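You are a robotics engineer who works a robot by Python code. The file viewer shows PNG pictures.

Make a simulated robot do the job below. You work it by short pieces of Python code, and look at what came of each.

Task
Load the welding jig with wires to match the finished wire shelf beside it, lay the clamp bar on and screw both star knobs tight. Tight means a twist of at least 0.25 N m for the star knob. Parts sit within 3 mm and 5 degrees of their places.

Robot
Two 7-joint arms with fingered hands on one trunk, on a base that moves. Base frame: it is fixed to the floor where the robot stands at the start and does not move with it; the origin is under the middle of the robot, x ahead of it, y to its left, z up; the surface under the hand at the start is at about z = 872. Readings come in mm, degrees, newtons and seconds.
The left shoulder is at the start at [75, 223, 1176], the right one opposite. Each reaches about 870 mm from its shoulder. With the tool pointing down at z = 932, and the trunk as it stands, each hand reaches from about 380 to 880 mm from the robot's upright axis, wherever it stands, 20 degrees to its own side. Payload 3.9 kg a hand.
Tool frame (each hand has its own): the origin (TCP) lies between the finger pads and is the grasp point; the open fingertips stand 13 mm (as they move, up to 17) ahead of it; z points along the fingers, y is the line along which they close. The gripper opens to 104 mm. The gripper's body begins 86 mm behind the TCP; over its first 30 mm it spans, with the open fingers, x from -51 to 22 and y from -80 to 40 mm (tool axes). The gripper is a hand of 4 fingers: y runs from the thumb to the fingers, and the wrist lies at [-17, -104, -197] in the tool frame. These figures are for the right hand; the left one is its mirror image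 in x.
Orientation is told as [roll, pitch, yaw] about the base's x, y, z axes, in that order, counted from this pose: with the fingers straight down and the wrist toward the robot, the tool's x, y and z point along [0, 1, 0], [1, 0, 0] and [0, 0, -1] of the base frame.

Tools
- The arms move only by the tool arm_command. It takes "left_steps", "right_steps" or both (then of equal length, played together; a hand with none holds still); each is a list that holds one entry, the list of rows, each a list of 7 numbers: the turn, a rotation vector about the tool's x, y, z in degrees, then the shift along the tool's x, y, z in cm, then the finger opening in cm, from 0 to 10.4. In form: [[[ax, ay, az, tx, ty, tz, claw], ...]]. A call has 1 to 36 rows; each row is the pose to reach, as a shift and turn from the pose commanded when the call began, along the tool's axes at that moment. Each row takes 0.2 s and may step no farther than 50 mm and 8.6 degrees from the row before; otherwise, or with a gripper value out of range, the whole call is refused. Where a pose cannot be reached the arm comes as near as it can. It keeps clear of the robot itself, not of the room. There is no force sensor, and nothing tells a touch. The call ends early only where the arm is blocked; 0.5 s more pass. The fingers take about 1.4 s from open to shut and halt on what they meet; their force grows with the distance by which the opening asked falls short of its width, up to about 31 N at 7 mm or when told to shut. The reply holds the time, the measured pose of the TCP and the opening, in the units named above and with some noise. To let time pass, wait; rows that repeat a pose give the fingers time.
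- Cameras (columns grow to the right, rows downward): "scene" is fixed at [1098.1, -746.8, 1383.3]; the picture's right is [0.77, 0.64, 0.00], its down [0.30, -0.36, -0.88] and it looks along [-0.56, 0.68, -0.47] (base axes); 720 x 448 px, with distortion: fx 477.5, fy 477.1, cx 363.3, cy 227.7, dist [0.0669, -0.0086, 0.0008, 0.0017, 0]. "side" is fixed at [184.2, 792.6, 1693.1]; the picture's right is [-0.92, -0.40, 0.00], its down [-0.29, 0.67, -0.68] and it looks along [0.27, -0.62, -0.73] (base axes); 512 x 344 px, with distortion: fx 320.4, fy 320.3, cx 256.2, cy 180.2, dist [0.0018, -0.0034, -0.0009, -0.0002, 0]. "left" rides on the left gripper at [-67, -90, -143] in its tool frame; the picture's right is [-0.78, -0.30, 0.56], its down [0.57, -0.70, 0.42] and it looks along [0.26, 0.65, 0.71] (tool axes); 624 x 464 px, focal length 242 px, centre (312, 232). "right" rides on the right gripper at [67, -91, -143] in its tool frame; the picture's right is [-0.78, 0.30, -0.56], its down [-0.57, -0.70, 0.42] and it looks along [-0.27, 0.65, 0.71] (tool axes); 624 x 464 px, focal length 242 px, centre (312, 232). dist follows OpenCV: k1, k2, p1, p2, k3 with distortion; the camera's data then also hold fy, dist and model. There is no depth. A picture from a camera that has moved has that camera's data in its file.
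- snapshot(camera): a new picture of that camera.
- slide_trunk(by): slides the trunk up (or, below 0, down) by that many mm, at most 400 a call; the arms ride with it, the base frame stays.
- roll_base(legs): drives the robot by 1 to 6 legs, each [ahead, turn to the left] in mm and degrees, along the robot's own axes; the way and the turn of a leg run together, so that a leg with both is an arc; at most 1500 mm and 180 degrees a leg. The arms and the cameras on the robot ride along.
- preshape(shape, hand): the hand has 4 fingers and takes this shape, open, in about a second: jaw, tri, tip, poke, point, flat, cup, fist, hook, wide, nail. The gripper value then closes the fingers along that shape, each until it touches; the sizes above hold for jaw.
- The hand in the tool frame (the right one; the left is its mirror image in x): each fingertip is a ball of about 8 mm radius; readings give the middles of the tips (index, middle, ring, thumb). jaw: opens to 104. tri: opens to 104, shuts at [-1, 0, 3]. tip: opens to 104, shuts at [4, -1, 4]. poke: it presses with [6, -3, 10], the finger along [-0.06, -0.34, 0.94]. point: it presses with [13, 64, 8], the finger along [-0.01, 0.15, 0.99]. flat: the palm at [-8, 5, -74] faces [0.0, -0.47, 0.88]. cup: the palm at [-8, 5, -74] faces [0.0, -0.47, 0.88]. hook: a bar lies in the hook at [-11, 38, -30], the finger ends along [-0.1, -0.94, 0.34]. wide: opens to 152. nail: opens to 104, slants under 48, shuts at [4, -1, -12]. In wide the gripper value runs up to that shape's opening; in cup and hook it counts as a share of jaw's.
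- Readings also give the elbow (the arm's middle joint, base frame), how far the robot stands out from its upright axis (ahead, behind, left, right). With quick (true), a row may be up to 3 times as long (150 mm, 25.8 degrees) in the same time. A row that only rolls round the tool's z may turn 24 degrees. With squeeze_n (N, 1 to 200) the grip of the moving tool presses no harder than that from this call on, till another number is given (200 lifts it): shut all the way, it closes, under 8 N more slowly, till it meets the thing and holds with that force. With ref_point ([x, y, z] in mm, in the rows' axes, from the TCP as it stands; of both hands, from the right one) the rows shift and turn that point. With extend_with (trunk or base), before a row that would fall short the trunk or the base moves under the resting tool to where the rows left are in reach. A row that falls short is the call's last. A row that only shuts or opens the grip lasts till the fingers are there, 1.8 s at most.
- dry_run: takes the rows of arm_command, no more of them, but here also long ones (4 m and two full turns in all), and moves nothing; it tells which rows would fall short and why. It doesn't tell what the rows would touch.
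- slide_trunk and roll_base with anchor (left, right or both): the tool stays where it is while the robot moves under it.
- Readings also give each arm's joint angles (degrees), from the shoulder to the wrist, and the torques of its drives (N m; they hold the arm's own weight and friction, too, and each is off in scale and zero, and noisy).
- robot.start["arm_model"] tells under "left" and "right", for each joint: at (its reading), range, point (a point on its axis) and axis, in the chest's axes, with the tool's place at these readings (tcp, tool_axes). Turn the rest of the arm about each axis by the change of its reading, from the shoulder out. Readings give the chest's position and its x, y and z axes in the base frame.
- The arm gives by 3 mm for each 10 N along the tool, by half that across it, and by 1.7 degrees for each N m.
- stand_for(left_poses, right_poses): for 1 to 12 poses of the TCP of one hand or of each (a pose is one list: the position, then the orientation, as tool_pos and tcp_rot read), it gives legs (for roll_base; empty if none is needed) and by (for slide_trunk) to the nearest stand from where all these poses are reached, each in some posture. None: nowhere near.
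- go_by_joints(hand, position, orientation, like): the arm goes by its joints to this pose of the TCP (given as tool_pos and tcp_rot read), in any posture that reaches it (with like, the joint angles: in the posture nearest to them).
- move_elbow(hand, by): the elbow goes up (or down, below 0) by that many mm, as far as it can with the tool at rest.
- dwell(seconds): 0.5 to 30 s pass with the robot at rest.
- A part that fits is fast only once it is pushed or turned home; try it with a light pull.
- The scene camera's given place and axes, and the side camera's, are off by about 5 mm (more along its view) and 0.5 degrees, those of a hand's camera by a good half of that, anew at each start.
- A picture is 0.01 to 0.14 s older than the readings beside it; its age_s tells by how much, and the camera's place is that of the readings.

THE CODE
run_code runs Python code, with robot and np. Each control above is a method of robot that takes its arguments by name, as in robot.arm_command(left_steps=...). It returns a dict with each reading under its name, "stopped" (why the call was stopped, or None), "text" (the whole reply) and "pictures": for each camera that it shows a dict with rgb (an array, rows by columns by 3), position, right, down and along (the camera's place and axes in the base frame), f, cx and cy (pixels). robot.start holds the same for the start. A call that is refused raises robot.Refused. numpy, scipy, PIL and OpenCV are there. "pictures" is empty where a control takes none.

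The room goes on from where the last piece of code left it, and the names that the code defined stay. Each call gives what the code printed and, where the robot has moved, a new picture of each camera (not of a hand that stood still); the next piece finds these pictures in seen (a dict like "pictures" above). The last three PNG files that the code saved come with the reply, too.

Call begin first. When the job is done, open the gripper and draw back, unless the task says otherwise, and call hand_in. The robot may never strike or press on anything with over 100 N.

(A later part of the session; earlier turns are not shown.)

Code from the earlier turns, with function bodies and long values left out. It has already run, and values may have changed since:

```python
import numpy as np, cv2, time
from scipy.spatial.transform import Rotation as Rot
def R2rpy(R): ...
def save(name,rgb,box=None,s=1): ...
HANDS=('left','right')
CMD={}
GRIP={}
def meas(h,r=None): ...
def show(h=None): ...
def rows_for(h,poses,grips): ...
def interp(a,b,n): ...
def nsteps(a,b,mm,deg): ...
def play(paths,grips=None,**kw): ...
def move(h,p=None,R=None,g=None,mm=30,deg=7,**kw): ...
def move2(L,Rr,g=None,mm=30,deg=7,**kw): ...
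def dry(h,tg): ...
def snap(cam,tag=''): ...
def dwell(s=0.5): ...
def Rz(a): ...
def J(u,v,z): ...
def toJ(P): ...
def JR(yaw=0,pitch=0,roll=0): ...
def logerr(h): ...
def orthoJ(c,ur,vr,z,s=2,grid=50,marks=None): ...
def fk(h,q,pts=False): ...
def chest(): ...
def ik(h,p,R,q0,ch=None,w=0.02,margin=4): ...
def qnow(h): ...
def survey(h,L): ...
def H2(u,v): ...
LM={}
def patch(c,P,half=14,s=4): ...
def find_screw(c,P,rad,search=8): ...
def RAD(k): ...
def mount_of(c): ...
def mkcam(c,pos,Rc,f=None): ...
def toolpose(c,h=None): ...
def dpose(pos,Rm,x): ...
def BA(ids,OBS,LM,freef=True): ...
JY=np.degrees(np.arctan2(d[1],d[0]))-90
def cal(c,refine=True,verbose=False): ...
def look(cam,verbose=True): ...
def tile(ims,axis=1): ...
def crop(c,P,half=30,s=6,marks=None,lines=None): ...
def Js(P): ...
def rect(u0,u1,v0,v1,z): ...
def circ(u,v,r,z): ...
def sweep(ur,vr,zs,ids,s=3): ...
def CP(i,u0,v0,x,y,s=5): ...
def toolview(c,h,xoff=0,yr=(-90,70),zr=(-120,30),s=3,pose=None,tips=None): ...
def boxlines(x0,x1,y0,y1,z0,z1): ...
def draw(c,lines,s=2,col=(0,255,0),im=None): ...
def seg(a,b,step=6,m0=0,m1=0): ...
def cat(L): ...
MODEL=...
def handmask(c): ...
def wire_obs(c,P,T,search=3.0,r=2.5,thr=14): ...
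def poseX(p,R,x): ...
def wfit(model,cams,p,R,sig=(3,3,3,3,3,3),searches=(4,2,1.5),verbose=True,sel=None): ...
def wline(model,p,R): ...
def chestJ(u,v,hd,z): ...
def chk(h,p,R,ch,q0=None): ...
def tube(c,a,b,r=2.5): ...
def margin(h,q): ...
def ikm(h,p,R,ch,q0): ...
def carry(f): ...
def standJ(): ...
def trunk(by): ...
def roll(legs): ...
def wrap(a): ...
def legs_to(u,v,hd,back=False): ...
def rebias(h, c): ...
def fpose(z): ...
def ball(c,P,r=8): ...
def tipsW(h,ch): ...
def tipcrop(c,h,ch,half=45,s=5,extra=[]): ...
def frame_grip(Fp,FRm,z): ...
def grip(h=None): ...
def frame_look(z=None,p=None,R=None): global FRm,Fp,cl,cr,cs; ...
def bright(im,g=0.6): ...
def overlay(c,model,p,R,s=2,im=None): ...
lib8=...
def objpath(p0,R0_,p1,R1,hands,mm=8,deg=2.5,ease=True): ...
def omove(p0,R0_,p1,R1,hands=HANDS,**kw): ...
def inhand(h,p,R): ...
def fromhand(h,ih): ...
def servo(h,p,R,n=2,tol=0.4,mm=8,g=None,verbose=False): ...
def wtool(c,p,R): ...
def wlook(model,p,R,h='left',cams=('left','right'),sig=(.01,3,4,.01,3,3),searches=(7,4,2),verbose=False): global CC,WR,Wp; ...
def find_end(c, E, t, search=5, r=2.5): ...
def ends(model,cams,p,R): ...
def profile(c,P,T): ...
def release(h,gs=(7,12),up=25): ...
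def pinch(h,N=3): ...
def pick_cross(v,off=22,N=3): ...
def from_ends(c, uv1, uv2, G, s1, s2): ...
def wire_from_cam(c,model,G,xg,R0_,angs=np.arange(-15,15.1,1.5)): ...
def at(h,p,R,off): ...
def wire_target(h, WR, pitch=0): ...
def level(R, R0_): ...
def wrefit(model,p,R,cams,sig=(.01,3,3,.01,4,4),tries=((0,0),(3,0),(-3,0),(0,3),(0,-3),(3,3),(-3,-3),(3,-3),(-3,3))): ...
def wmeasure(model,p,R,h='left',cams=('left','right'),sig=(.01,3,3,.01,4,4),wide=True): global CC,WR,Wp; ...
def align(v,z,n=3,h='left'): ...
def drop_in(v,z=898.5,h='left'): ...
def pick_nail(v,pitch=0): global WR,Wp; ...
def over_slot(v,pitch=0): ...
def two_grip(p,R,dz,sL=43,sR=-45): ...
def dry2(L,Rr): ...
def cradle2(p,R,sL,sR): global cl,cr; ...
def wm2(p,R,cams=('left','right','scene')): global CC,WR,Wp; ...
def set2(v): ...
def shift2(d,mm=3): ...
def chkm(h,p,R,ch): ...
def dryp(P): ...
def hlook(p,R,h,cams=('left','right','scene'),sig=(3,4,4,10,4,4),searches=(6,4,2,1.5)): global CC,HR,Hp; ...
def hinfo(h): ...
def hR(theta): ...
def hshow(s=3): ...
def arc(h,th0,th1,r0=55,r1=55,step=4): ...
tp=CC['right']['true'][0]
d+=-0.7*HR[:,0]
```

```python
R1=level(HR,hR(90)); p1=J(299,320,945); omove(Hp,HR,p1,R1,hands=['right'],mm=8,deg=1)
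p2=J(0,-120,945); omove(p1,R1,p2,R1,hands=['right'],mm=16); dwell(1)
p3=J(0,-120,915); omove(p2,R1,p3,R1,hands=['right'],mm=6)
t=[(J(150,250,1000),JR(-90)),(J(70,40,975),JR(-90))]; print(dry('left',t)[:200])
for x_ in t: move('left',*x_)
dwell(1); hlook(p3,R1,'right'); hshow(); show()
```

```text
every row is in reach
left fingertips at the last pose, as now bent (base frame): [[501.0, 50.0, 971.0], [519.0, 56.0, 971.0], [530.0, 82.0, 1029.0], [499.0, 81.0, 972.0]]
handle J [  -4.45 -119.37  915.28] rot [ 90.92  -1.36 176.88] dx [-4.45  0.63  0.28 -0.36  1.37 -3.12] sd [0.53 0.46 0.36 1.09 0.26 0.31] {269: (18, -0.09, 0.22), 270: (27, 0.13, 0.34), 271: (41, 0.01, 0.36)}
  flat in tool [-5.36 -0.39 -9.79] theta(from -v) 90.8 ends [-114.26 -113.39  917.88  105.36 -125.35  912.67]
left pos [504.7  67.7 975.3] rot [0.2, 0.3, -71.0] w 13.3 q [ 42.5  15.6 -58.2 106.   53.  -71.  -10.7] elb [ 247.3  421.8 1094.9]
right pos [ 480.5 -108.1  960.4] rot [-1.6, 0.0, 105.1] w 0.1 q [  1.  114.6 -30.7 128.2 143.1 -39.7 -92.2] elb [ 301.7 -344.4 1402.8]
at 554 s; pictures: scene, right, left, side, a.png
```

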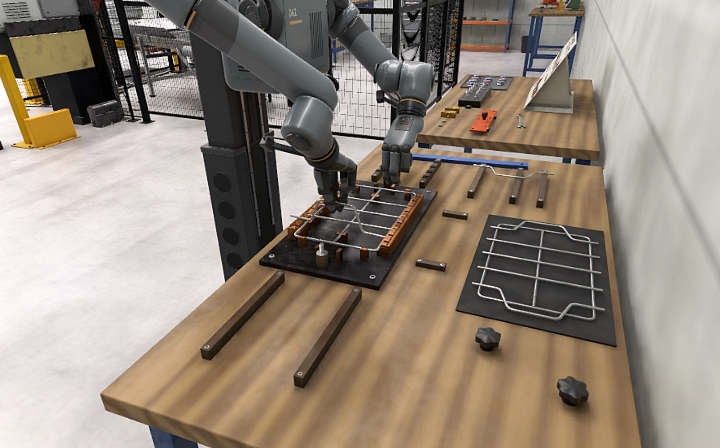

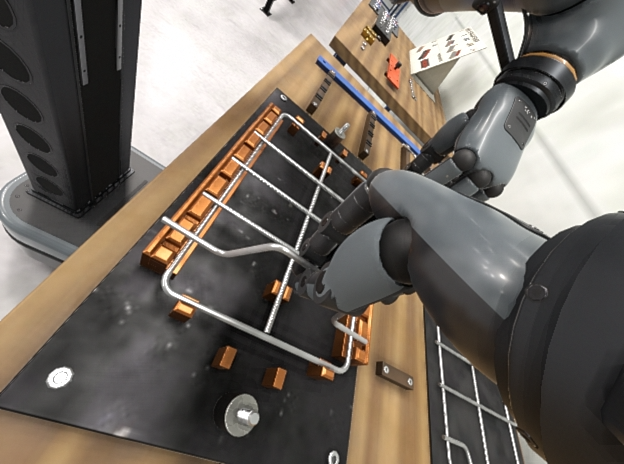

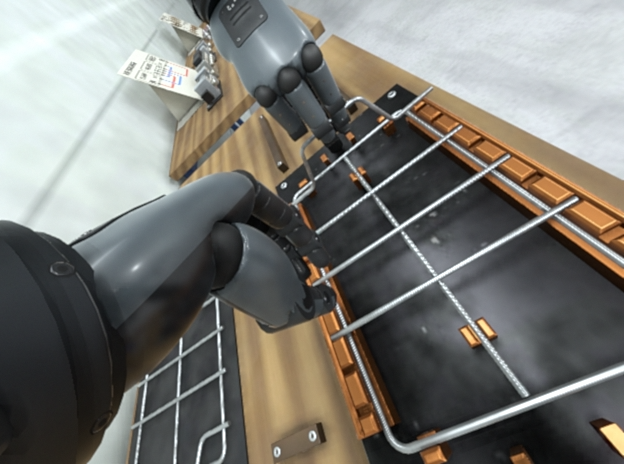

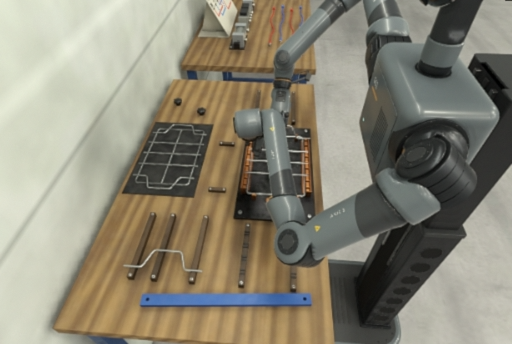

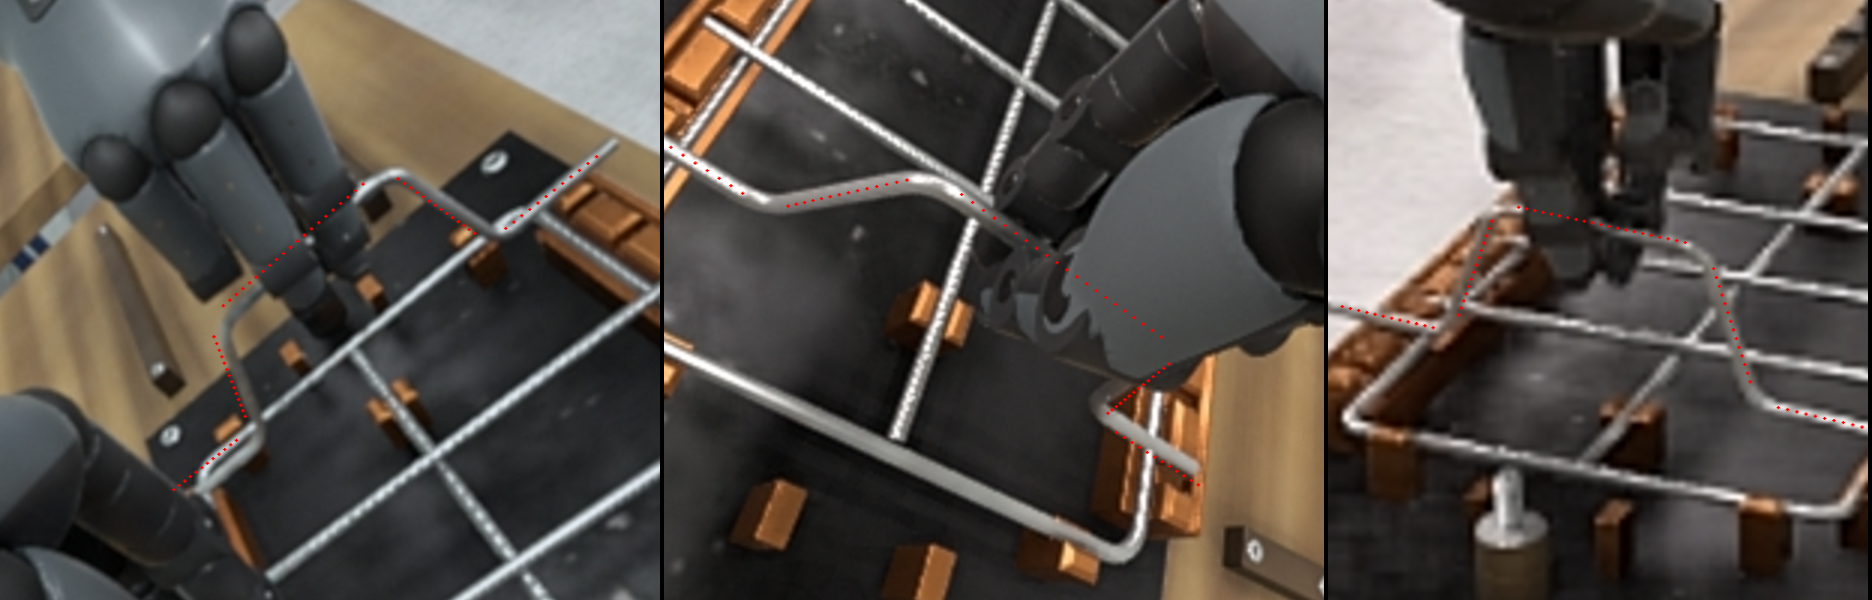

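```python
def score(model,cams,p,R):
    (Pm,Tm),_=MODEL[model]; return sum(sum(np.linalg.norm(Q-(p+Pm[i]@R.T))<0.9 for i,Q,_ in wire_obs(c,p+Pm@R.T,Tm@R.T,1.5,thr=8)) for c in cams)
def hrefit(p,R,h,tries=None):
    global Hp,HR
    cams=list(CC.values()); res=[]
    tries=tries or [(du,0,0,a,b,c) for du in (-4,0,4) for (a,b,c) in ((0,0,0),(0,2,0),(0,-2,0),(0,0,2.5),(0,0,-2.5))]
    for x in tries:
        pp,RR=wfit('handle',cams,*poseX(p,R,np.array(x,float)),sig=(4,4,4,10,4,4),searches=(5,3,2),verbose=False); res.append((score('handle',cams,pp,RR),pp,RR))
    res.sort(key=lambda r:-r[0]); print([r[0] for r in res])
    Hp,HR=wfit('handle',cams,res[0][1],res[0][2],sig=(4,4,4,10,4,4),searches=(2,1.5)); hinfo(h); ends('handle',cams,Hp,HR)
t0=time.time(); hrefit(Hp,HR,'right'); hshow(); print(time.time()-t0)
```

```text
[np.int64(93), np.int64(93), np.int64(90), np.int64(90), np.int64(87), np.int64(86), np.int64(84), np.int64(81), np.int64(80), np.int64(79), np.int64(78), np.int64(77), np.int64(77), np.int64(76), np.int64(76)]
handle J [  -6.45 -119.39  915.66] rot [ 88.31  -1.28 177.04] dx [ 0.43 -0.08  0.18  0.01 -0.06 -0.13] sd [0.39 0.44 0.35 0.85 0.26 0.3 ] {269: (31, -0.01, 0.45), 270: (27, -0.29, 0.33), 271: (39, 0.1, 0.43)}
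  flat in tool [ -3.33  -3.04 -10.21] theta(from -v) 88.2 ends [-116.27 -113.71  918.12  103.38 -125.07  913.19]
  ends (id,side,shift,contrast,w) [(269, 1, 1.1, 40, 1.0), (270, 1, -0.7, 121, 0.8), (271, -1, -4.4, 34, 1.5)]
6.889719486236572
at 554 s; pictures: a.png
```

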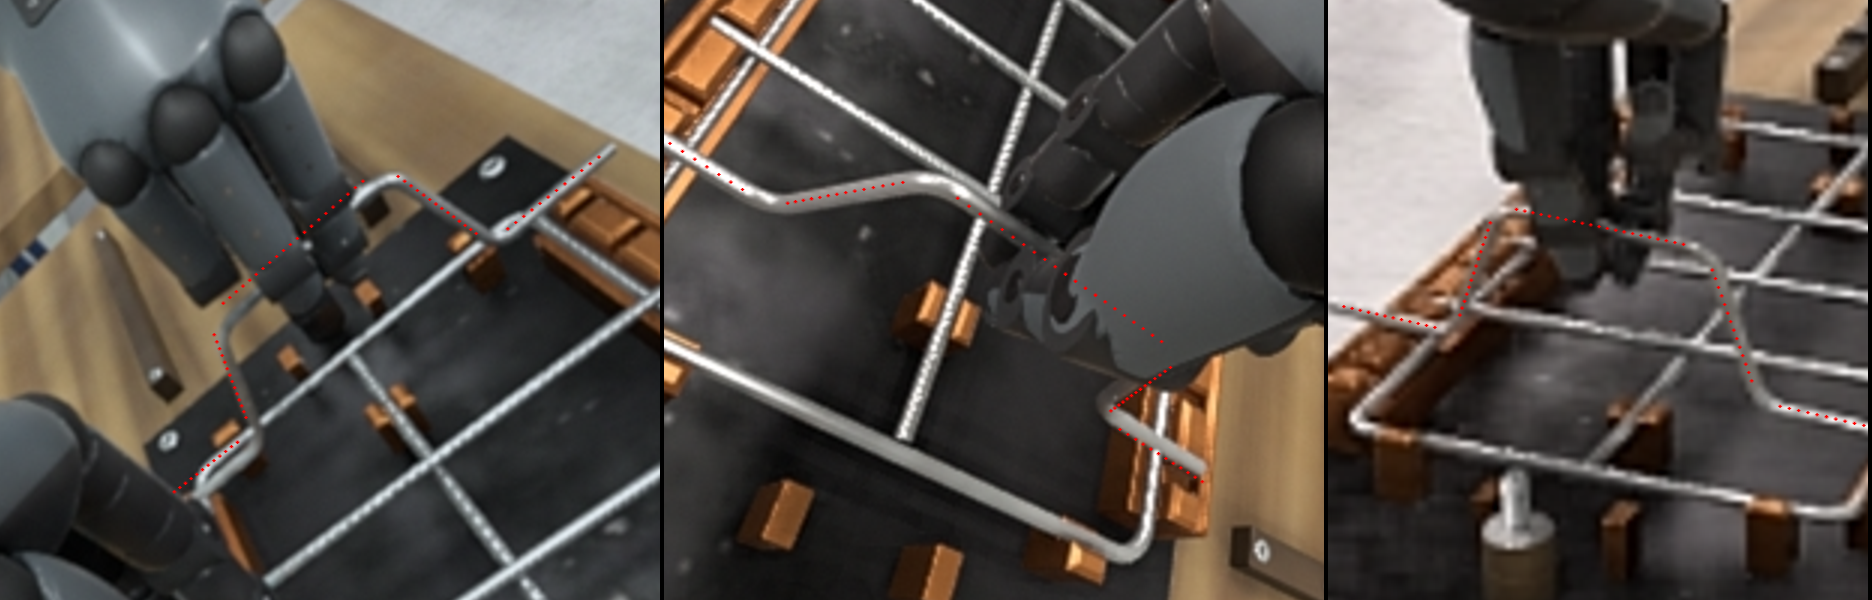

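```python
lib8=lib8.replace("def wire_obs(c,P,T,search=3.0,r=2.5,thr=14):","def wire_obs(c,P,T,search=3.0,r=2.5,thr=8):").replace("g=np.minimum(c['rgb'][...,2].astype(np.float32),165); mk=handmask(c)","g=c.setdefault('_g',None) if c.get('_gid')==id(c['rgb']) else None\n    if g is None: g=c['_g']=np.minimum(c['rgb'][...,2].astype(np.float32),165); c['_gid']=id(c['rgb'])\n    mk=handmask(c)")
open('lib8.py','w').write(lib8); exec(lib8)
dwell(2); CC={k:look(k) for k in ('left','right','scene')}
hrefit(Hp,HR,'right',[(du,dv,0,0,b,c) for du,dv in ((0,0),(1,3)) for b in (-1.5,0,1.5,3) for c in (0,2,4)]); hshow()
```

```text
img 272 left screws ['A', 'B', 's0', 's1', 'f0'] corr [-0.72  0.59 -0.6   0.07  0.06 -0.03] true-cmd(J) [-0.58  1.54 -0.45] [ 0.23 -0.07  0.03]
img 273 right screws ['D', 'r0', 'r1', 's2', 's3'] corr [-1.55 -1.64 -0.38  0.06  0.31 -0.  ] true-cmd(J) [-5.73 -1.29 -0.66] [ 0.15  0.22 -0.22]
[np.int64(90), np.int64(85), np.int64(85), np.int64(83), np.int64(82), np.int64(82), np.int64(82), np.int64(82), np.int64(82), np.int64(82), np.int64(81), np.int64(81), np.int64(81), np.int64(80), np.int64(79), np.int64(78), np.int64(78), np.int64(77), np.int64(76), np.int64(76), np.int64(75), np.int64(75), np.int64(74), np.int64(74)]
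handle J [  -6.73 -119.4   915.58] rot [ 88.05  -1.25 177.09] dx [ 0.13 -0.11  0.24  1.36 -0.16 -0.13] sd [0.37 0.44 0.35 0.89 0.26 0.3 ] {272: (33, -0.06, 0.34), 273: (28, -0.29, 0.4), 274: (38, 0.17, 0.33)}
  flat in tool [ -3.04  -3.33 -10.18] theta(from -v) 88.0 ends [-116.57 -113.81  917.98  103.1  -125.    913.19]
  ends (id,side,shift,contrast,w) [(272, 1, 0.85, 39, 1.0), (273, 1, -0.95, 121, 0.8), (274, -1, -4.55, 36, 1.5)]
at 556 s; pictures: scene, side, a.png
```

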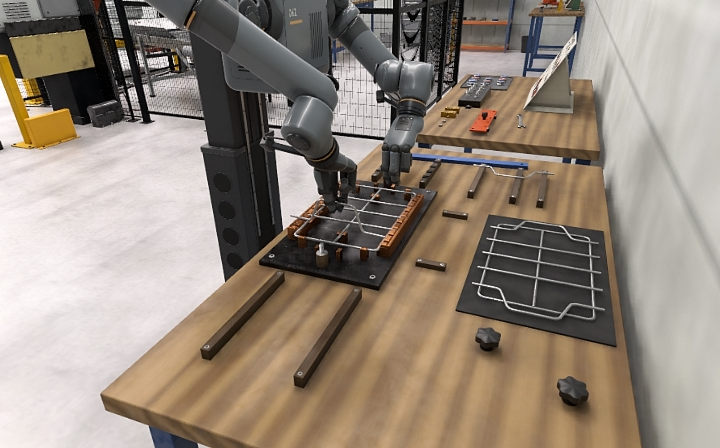

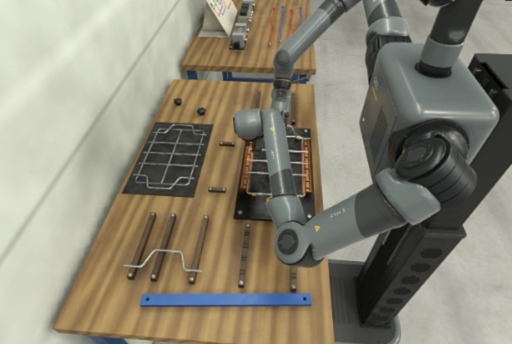

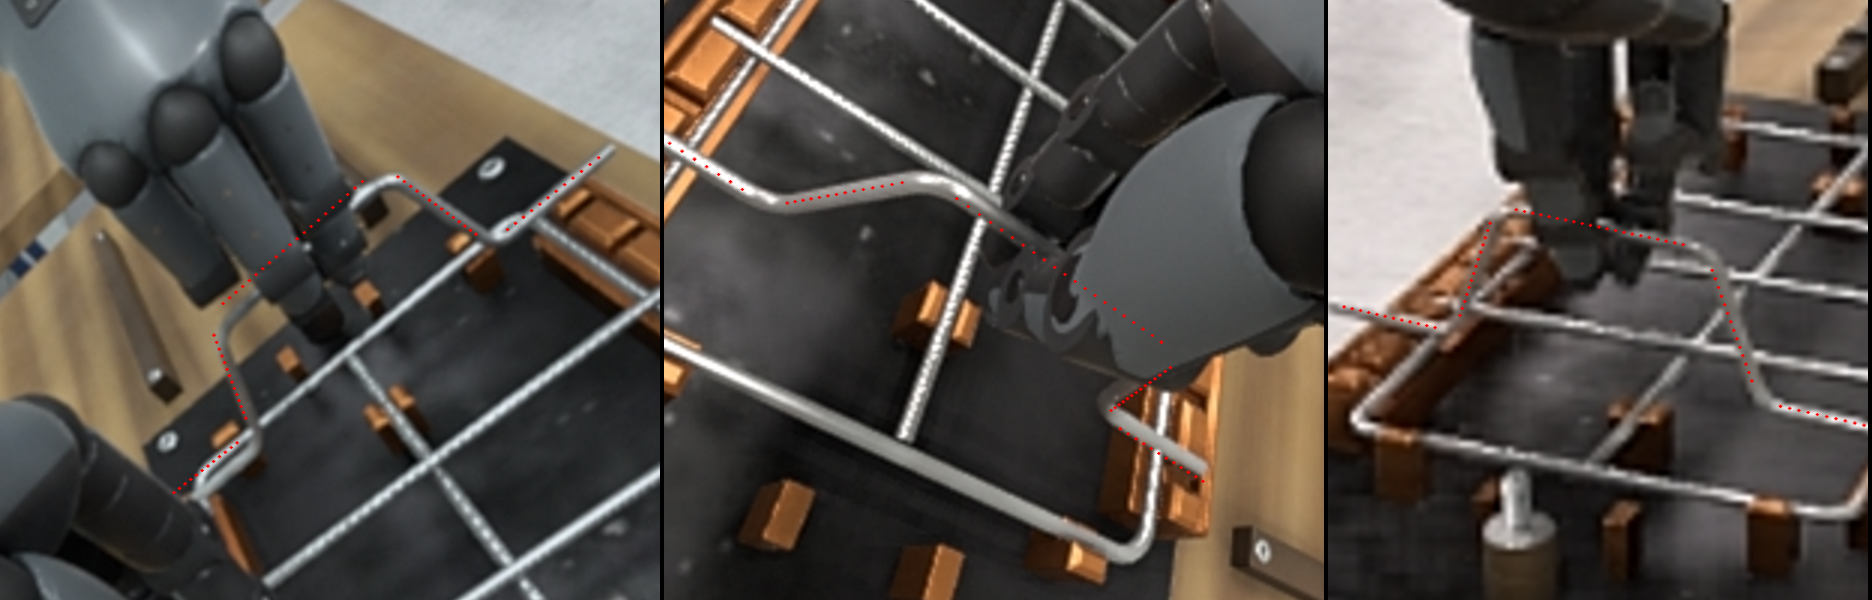

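```python
def toolpose(c,h=None):
    h=h or c['cam']; (p,R),(pc,Rc)=c['tool'][h],c['cmd'][h]
    w=0.5 if np.linalg.norm(p-pc)<2.5 else 1.0
    return pc+w*(p-pc), Rot.from_rotvec(Rot.from_matrix(R@Rc.T).as_rotvec()*0.7).as_matrix()@Rc
print((meas('right')[0]-CMD['right'][0])@Rz(JY))
CC={k:look(k) for k in ('left','right','scene')}
hrefit(Hp,HR,'right',[(du,dv,0,0,b,c) for du,dv in ((0,0),(1,3)) for b in (0,2) for c in (0,2,4)]); hshow()
save('b.png',tile([crop(CC[k],LM[n],20,6,marks=[LM[n]]) for k,n in (('right','B'),('right','D'),('right','s2'),('left','A'),('left','B'),('scene','A'))]))
```

```text
[-7.47 -0.48 -0.57]
img 275 left screws ['A', 'B', 's0', 's1', 'f0'] corr [-0.81  0.47 -0.51  0.03  0.07 -0.03] true-cmd(J) [-0.71  1.46 -0.36] [ 0.26 -0.08  0.05]
img 276 right screws ['B', 'D', 'r0', 'r1', 's2', 's3'] corr [-0.85 -0.49  0.64  0.01  0.05 -0.25] true-cmd(J) [-8.43 -0.67  0.07] [ 0.01 -0.02 -0.55]
[np.int64(102), np.int64(99), np.int64(99), np.int64(99), np.int64(99), np.int64(98), np.int64(97), np.int64(95), np.int64(93), np.int64(92), np.int64(90), np.int64(84)]
handle J [  -8.07 -115.57  913.68] rot [ 89.61  -2.78 179.03] dx [ 0.12  0.23  0.03  0.27  0.14 -0.15] sd [0.31 0.43 0.3  0.83 0.25 0.28] {275: (44, 0.0, 0.28), 276: (27, -0.22, 0.26), 277: (42, 0.02, 0.3)}
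  flat in tool [-5.63  1.57 -7.43] theta(from -v) 89.6 ends [-117.92 -113.71  919.01  101.79 -117.44  908.36]
  ends (id,side,shift,contrast,w) [(275, 1, -1.05, 33, 1.0), (276, 1, 0.15, 120, 0.8), (277, -1, -3.65, 33, 1.5)]
at 556 s; pictures: a.png, b.png
```

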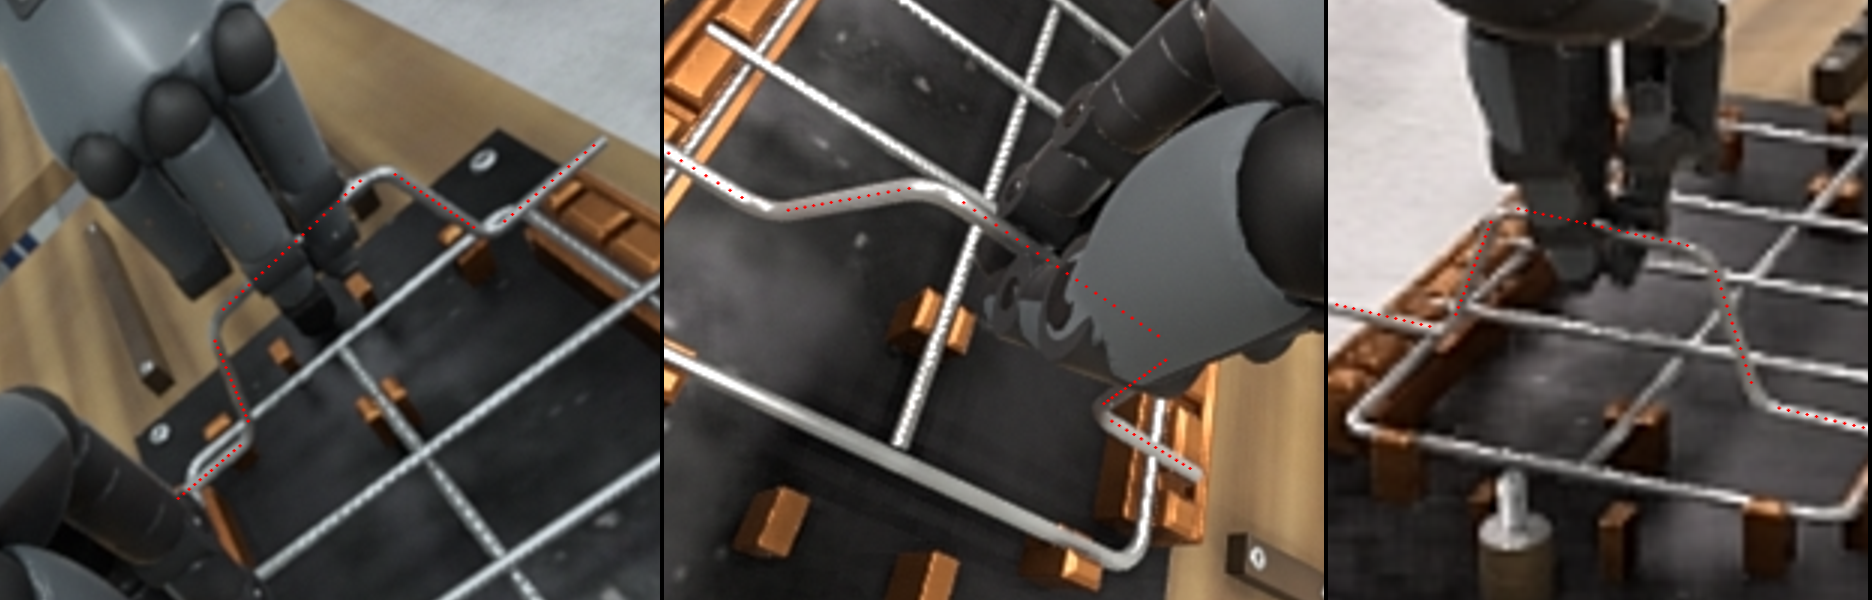

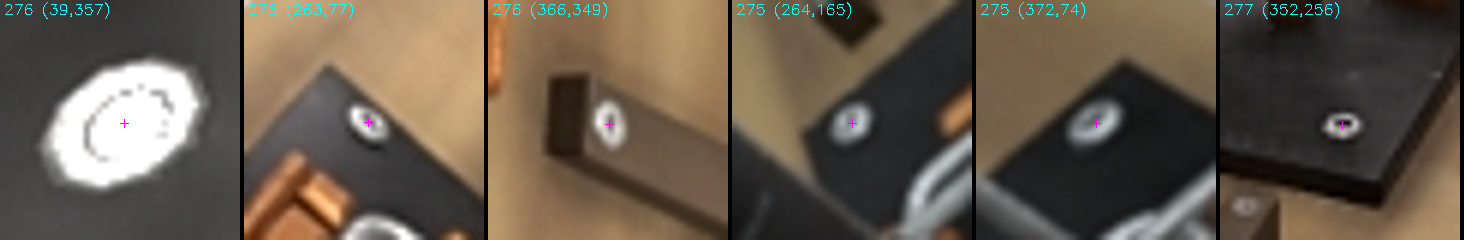

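```python
rebias('right',CC['right'])
def halign(h,v,z):
    R1=level(HR,Rz(JY+180)); p1=J(0,v,z)
    if np.linalg.norm(p1-Hp)>15: raise RuntimeError('big step')
    omove(Hp,HR,p1,R1,hands=[h],mm=2.5,deg=0.7); dwell(1.5)
    global CC; CC={k:look(k,False) for k in ('left','right','scene')}
    hrefit(p1,R1,h,[(0,0,0,0,b,c) for b,c in ((0,0),(1.5,0),(-1.5,0),(0,1.5),(0,-1.5))])
halign('right',-120,913); hshow()
```

```text
[np.int64(115), np.int64(115), np.int64(114), np.int64(113), np.int64(111)]
handle J [   0.73 -120.2   914.45] rot [ 89.24  -0.42 179.17] dx [ 0.   -0.04 -0.02 -0.16 -0.02  0.01] sd [0.29 0.5  0.29 0.8  0.25 0.33] {278: (49, -0.02, 0.23), 279: (27, 0.09, 0.28), 280: (53, -0.09, 0.28)}
  flat in tool [-5.82  1.29 -7.97] theta(from -v) 89.2 ends [-109.25 -118.61  915.26  110.72 -121.8   913.64]
  ends (id,side,shift,contrast,w) [(278, 1, 0.5, 53, 1.0), (279, 1, 0.05, 88, 0.8), (280, -1, -4.5, 60, 1.5)]
at 559 s; pictures: scene, right, side, a.png
```

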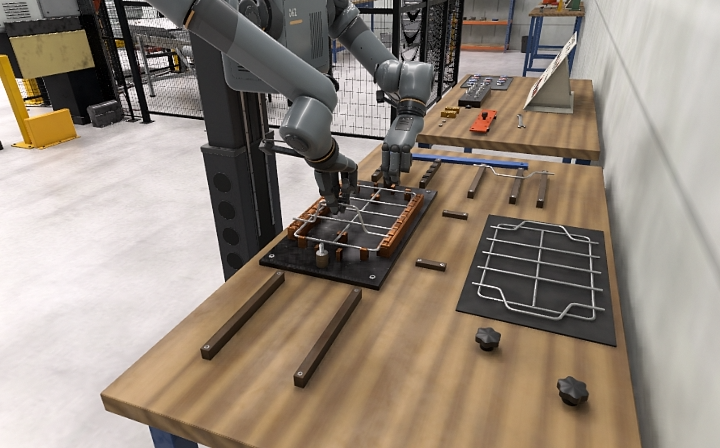

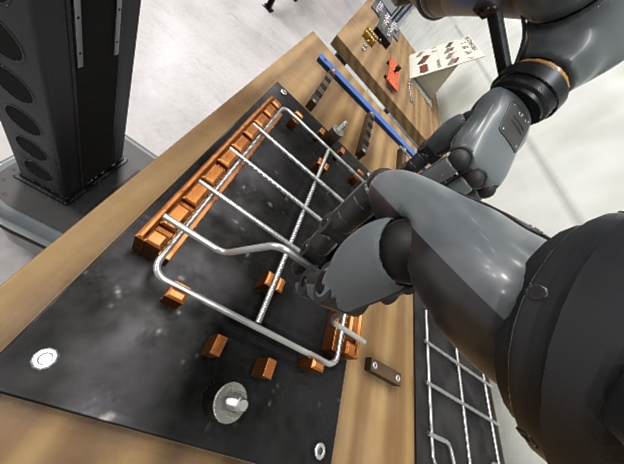

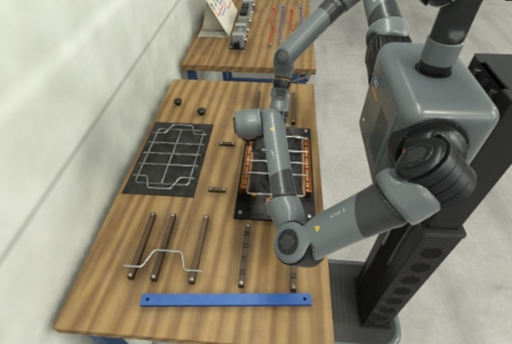

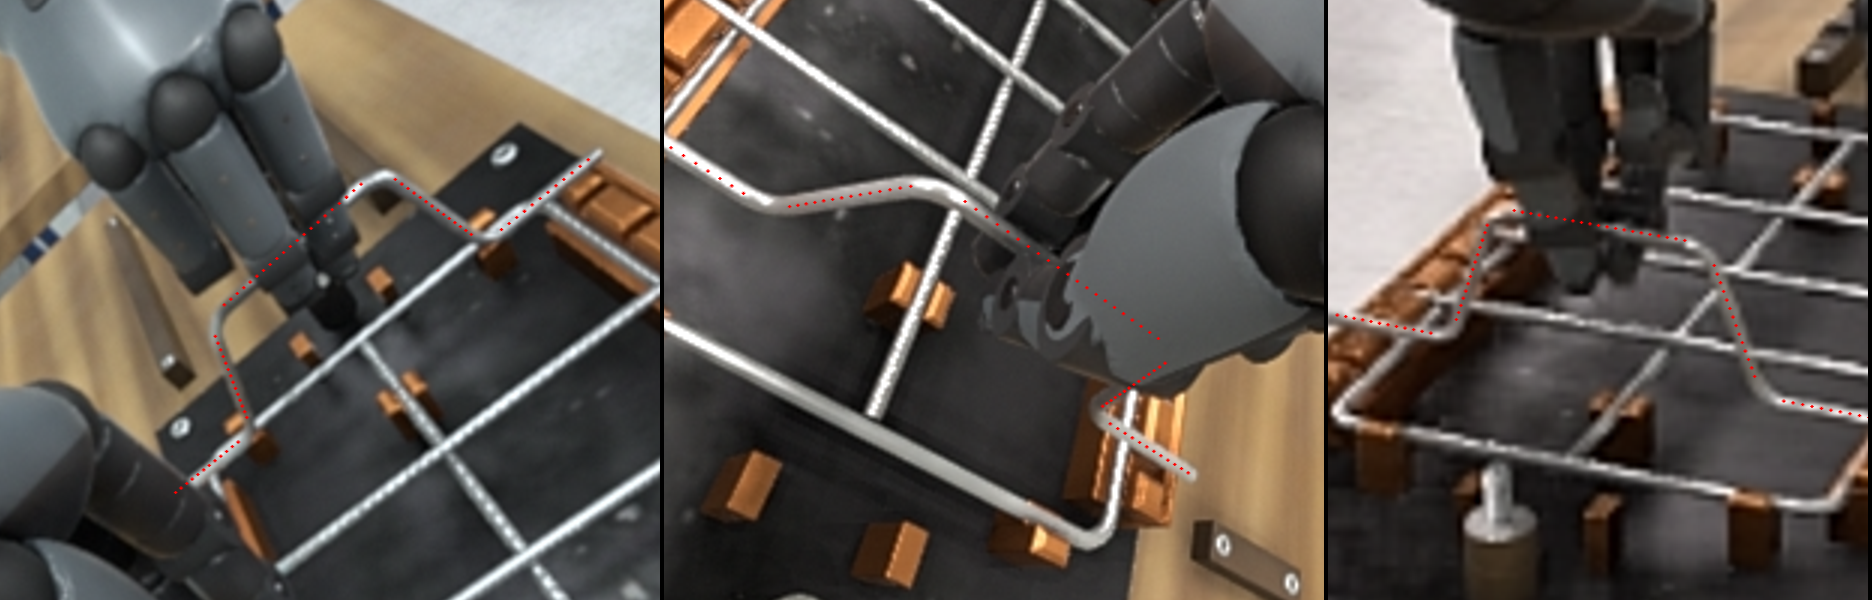

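```python
halign('right',-120,907)
E=toJ(np.array([Hp-110*HR[:,0],Hp+110*HR[:,0]]))
if np.abs(E[:,1]+120).max()<1.8 and abs(toJ(Hp)[0])<1.5:
    halign('right',-120,895.5); hshow()
```

```text
[np.int64(115), np.int64(114), np.int64(114), np.int64(114), np.int64(114)]
handle J [  -0.74 -119.01  905.57] rot [ 88.57  -0.12 179.86] dx [-0.09 -0.01 -0.04  0.01 -0.04  0.03] sd [0.3  0.47 0.31 0.77 0.25 0.32] {281: (40, -0.11, 0.25), 282: (27, -0.07, 0.07), 283: (56, -0.02, 0.41)}
  flat in tool [-5.38  1.05 -7.51] theta(from -v) 88.6 ends [-110.74 -118.73  905.79  109.26 -119.29  905.35]
  ends (id,side,shift,contrast,w) [(281, 1, -0.0, 58, 1.1), (282, 1, -0.25, 107, 0.8), (283, -1, -1.5, 84, 1.5)]
[np.int64(118), np.int64(118), np.int64(118), np.int64(115), np.int64(115)]
handle J [   0.47 -120.54  897.26] rot [ 87.52   0.22 179.94] dx [-0.02  0.04 -0.1  -0.07  0.06 -0.  ] sd [0.28 0.48 0.31 0.77 0.26 0.33] {284: (44, -0.03, 0.14), 285: (26, 0.02, 0.1), 286: (60, -0.15, 0.47)}
  flat in tool [-5.3   0.49 -8.25] theta(from -v) 87.5 ends [-109.52 -120.42  896.83  110.47 -120.66  897.68]
  ends (id,side,shift,contrast,w) [(284, 1, 0.2, 110, 1.1), (285, 1, 0.1, 117, 0.8), (286, 1, 0.2, 47, 1.7), (286, -1, -4.25, 52, 1.5)]
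at 566 s; pictures: scene, right, side, a.png
```

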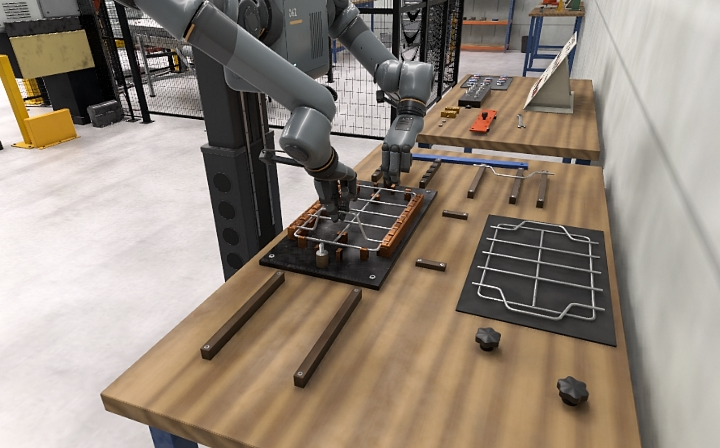

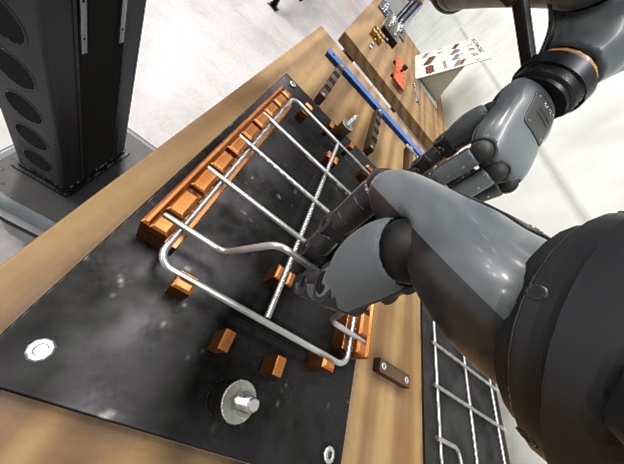

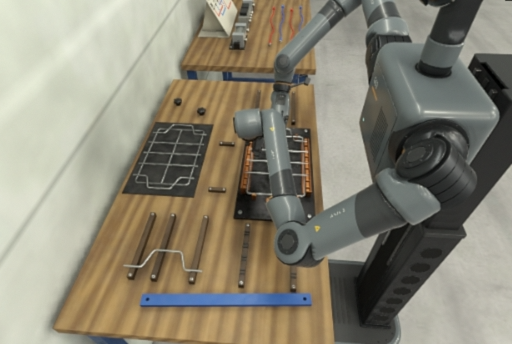

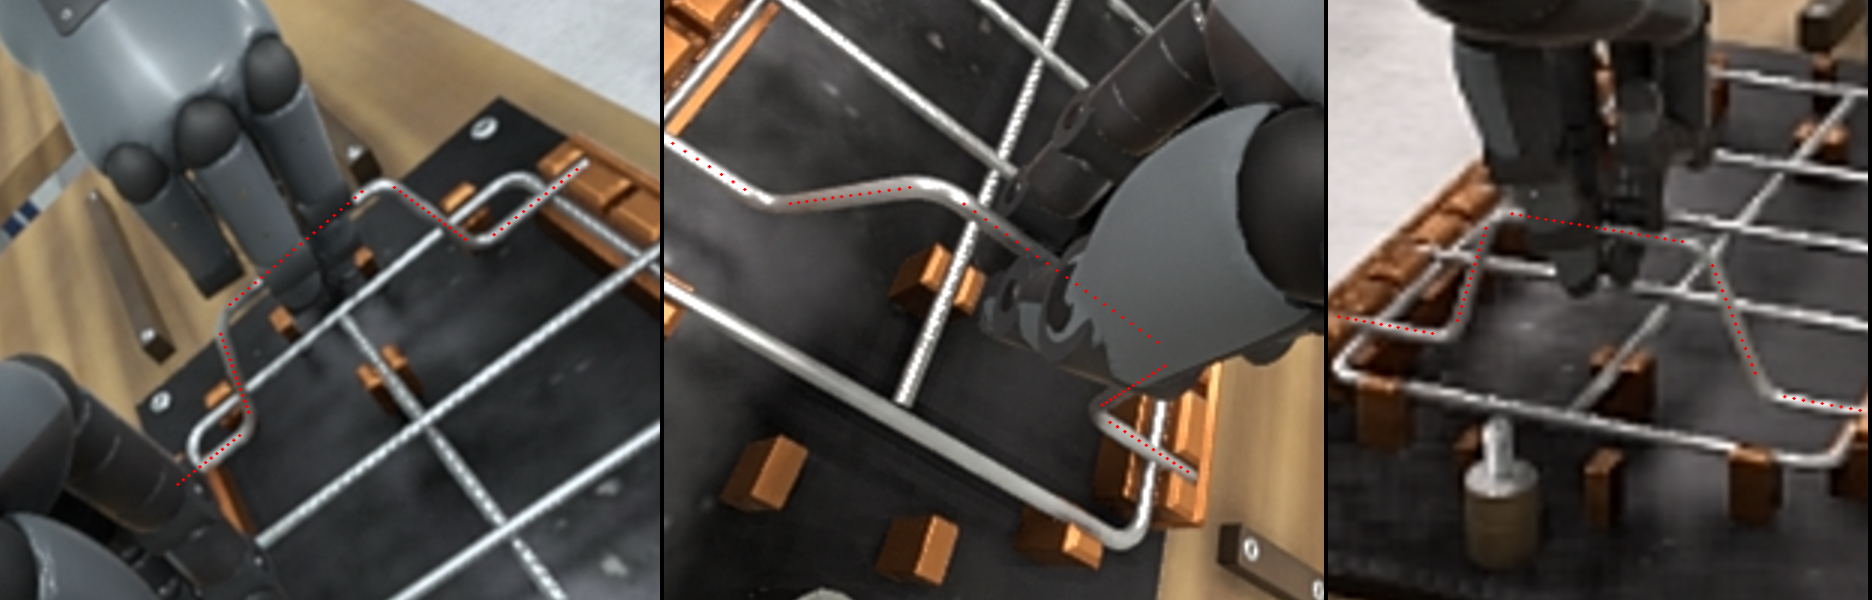

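```python
def vpose(vcen,th,r,Rg,u,off=(0,0.5,-8)):
    # TCP pose that puts the cradle's V at the arc point
    P=J(u,vcen-r*np.cos(np.radians(th)),897.0+r*np.sin(np.radians(th))); return P-Rg@np.array(off,float),Rg
rebias('right',CC['right'])
tp,tR=CMD['right']; u0=toJ(tp+tR@[0,.5,-8])[0]; print(u0,R2rpy(tR)-[0,0,JY])
a=CMD['right']; b=vpose(-120.3,84,54,JR(90,2),u0); path=interp(a,b,5)
ths=np.linspace(84,28,17)[1:]; path+=[vpose(-120.3,t,54,JR(90,2+8*(84-t)/56),u0) for t in ths]
dryp({'right':path}); play({'right':path}); dwell()
CC={k:look(k,False) for k in ('left','right','scene')}; hrefit(J(0.3,-120.3,897),hR(28),'right',[(0,0,0,a,0,0) for a in (-3,0,3)]); hshow()
```

```text
-4.992769351776661 [-5.07 -0.15 87.97]
[np.int64(129), np.int64(128), np.int64(127)]
handle J [   0.25 -119.83  896.86] rot [  30.01    0.06 -179.88] dx [-0.01  0.01 -0.02 -0.06  0.02  0.01] sd [0.3  0.41 0.34 0.6  0.23 0.31] {287: (49, -0.08, 0.1), 288: (27, 0.1, 0.1), 289: (64, 0.05, 0.5)}
  flat in tool [ -4.73  -0.66 -10.44] theta(from -v) 30.0 ends [-109.75 -120.06  896.75  110.25 -119.61  896.97]
  ends (id,side,shift,contrast,w) [(287, 1, -0.25, 78, 1.1), (288, 1, -0.2, 109, 0.8), (289, 1, -0.15, 58, 1.7), (289, -1, -3.85, 46, 1.5)]
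at 571 s; pictures: scene, right, side, a.png
```

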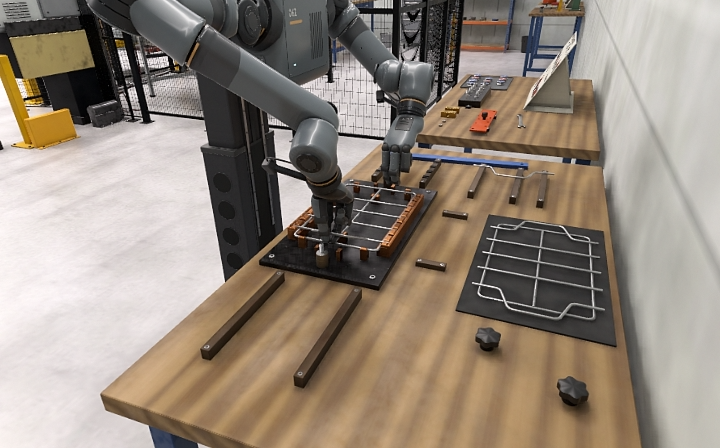

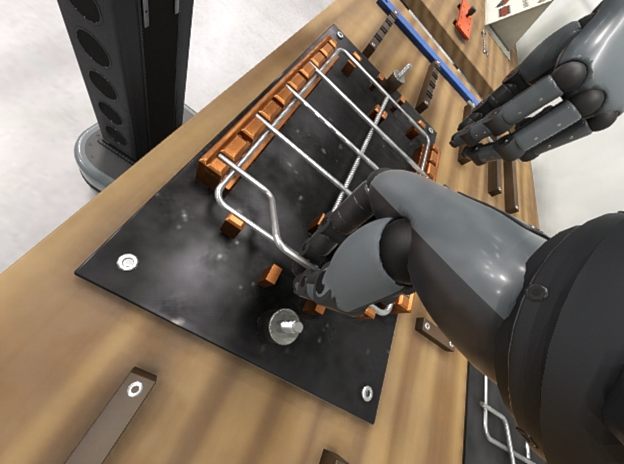

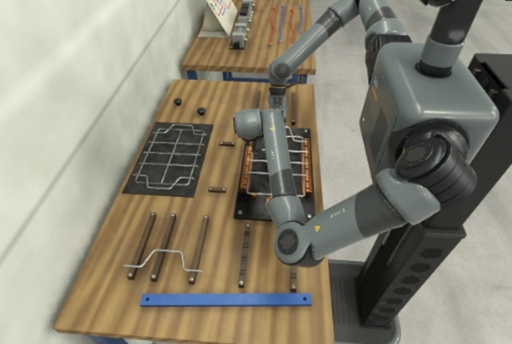

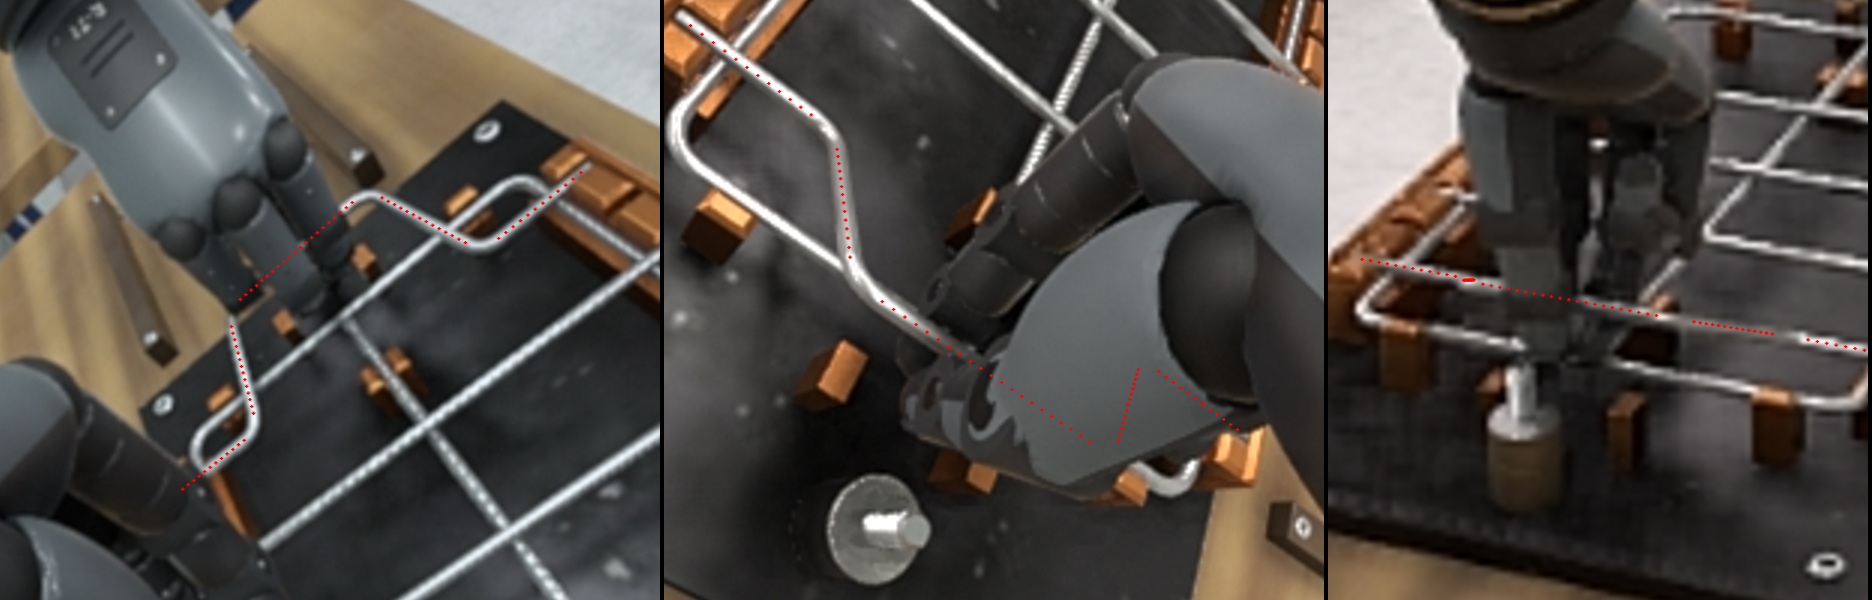

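```python
import inspect
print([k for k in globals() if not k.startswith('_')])
for h in HANDS: print(h,toJ(CMD[h][0]),GRIP[h])
hlook(Hp,HR,'right'); hshow()
save('b.png',bright(CC['scene']['rgb']) if False else CC['scene']['rgb'])
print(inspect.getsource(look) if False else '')
```

```text
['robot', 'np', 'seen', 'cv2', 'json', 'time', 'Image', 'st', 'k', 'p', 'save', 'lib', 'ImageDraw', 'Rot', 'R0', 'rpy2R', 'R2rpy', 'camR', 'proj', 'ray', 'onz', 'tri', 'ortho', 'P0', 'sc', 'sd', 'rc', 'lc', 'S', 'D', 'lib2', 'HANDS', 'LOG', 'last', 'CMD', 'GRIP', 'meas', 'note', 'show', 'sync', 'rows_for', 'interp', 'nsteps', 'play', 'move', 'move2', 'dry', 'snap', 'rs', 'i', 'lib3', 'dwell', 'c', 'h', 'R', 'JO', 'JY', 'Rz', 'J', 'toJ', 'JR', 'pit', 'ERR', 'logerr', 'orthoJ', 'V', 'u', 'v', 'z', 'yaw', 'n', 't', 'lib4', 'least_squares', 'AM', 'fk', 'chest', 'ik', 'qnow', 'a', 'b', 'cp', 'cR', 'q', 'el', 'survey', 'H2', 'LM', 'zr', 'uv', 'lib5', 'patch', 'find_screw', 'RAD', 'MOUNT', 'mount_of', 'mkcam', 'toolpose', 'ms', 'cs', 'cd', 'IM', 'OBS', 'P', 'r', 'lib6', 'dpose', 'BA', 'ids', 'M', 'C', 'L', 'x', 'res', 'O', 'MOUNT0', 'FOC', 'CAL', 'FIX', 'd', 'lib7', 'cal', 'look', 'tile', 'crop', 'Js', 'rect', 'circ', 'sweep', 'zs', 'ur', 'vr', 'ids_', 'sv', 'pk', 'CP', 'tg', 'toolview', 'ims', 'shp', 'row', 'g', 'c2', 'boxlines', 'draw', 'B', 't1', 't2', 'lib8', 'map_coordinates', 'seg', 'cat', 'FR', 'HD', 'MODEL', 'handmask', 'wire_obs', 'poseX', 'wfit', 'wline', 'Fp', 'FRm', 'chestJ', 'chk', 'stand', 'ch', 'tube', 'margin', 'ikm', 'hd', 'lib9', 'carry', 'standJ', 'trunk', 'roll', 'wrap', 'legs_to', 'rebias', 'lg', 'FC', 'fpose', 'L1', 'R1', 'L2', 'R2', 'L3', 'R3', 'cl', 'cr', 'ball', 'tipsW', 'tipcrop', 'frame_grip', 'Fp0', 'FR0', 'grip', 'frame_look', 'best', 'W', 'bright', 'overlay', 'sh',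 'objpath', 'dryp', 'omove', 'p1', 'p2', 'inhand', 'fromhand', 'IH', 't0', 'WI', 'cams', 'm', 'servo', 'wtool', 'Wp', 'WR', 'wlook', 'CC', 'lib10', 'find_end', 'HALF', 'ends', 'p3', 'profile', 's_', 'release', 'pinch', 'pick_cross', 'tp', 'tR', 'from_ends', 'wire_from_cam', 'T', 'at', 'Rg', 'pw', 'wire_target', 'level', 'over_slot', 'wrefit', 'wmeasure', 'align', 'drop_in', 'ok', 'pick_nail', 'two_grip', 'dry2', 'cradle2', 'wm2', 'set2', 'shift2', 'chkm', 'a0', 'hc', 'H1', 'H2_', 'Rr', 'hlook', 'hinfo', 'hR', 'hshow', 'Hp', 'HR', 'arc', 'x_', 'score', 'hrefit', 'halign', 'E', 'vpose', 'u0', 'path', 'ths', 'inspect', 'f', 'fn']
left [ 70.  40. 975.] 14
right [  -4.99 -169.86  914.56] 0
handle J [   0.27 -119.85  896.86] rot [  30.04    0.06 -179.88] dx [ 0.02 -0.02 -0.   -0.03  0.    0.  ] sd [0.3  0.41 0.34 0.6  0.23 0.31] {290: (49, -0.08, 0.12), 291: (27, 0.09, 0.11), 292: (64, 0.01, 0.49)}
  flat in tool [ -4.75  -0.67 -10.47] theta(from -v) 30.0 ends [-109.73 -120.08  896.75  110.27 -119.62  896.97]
at 571 s; pictures: a.png, b.png
```

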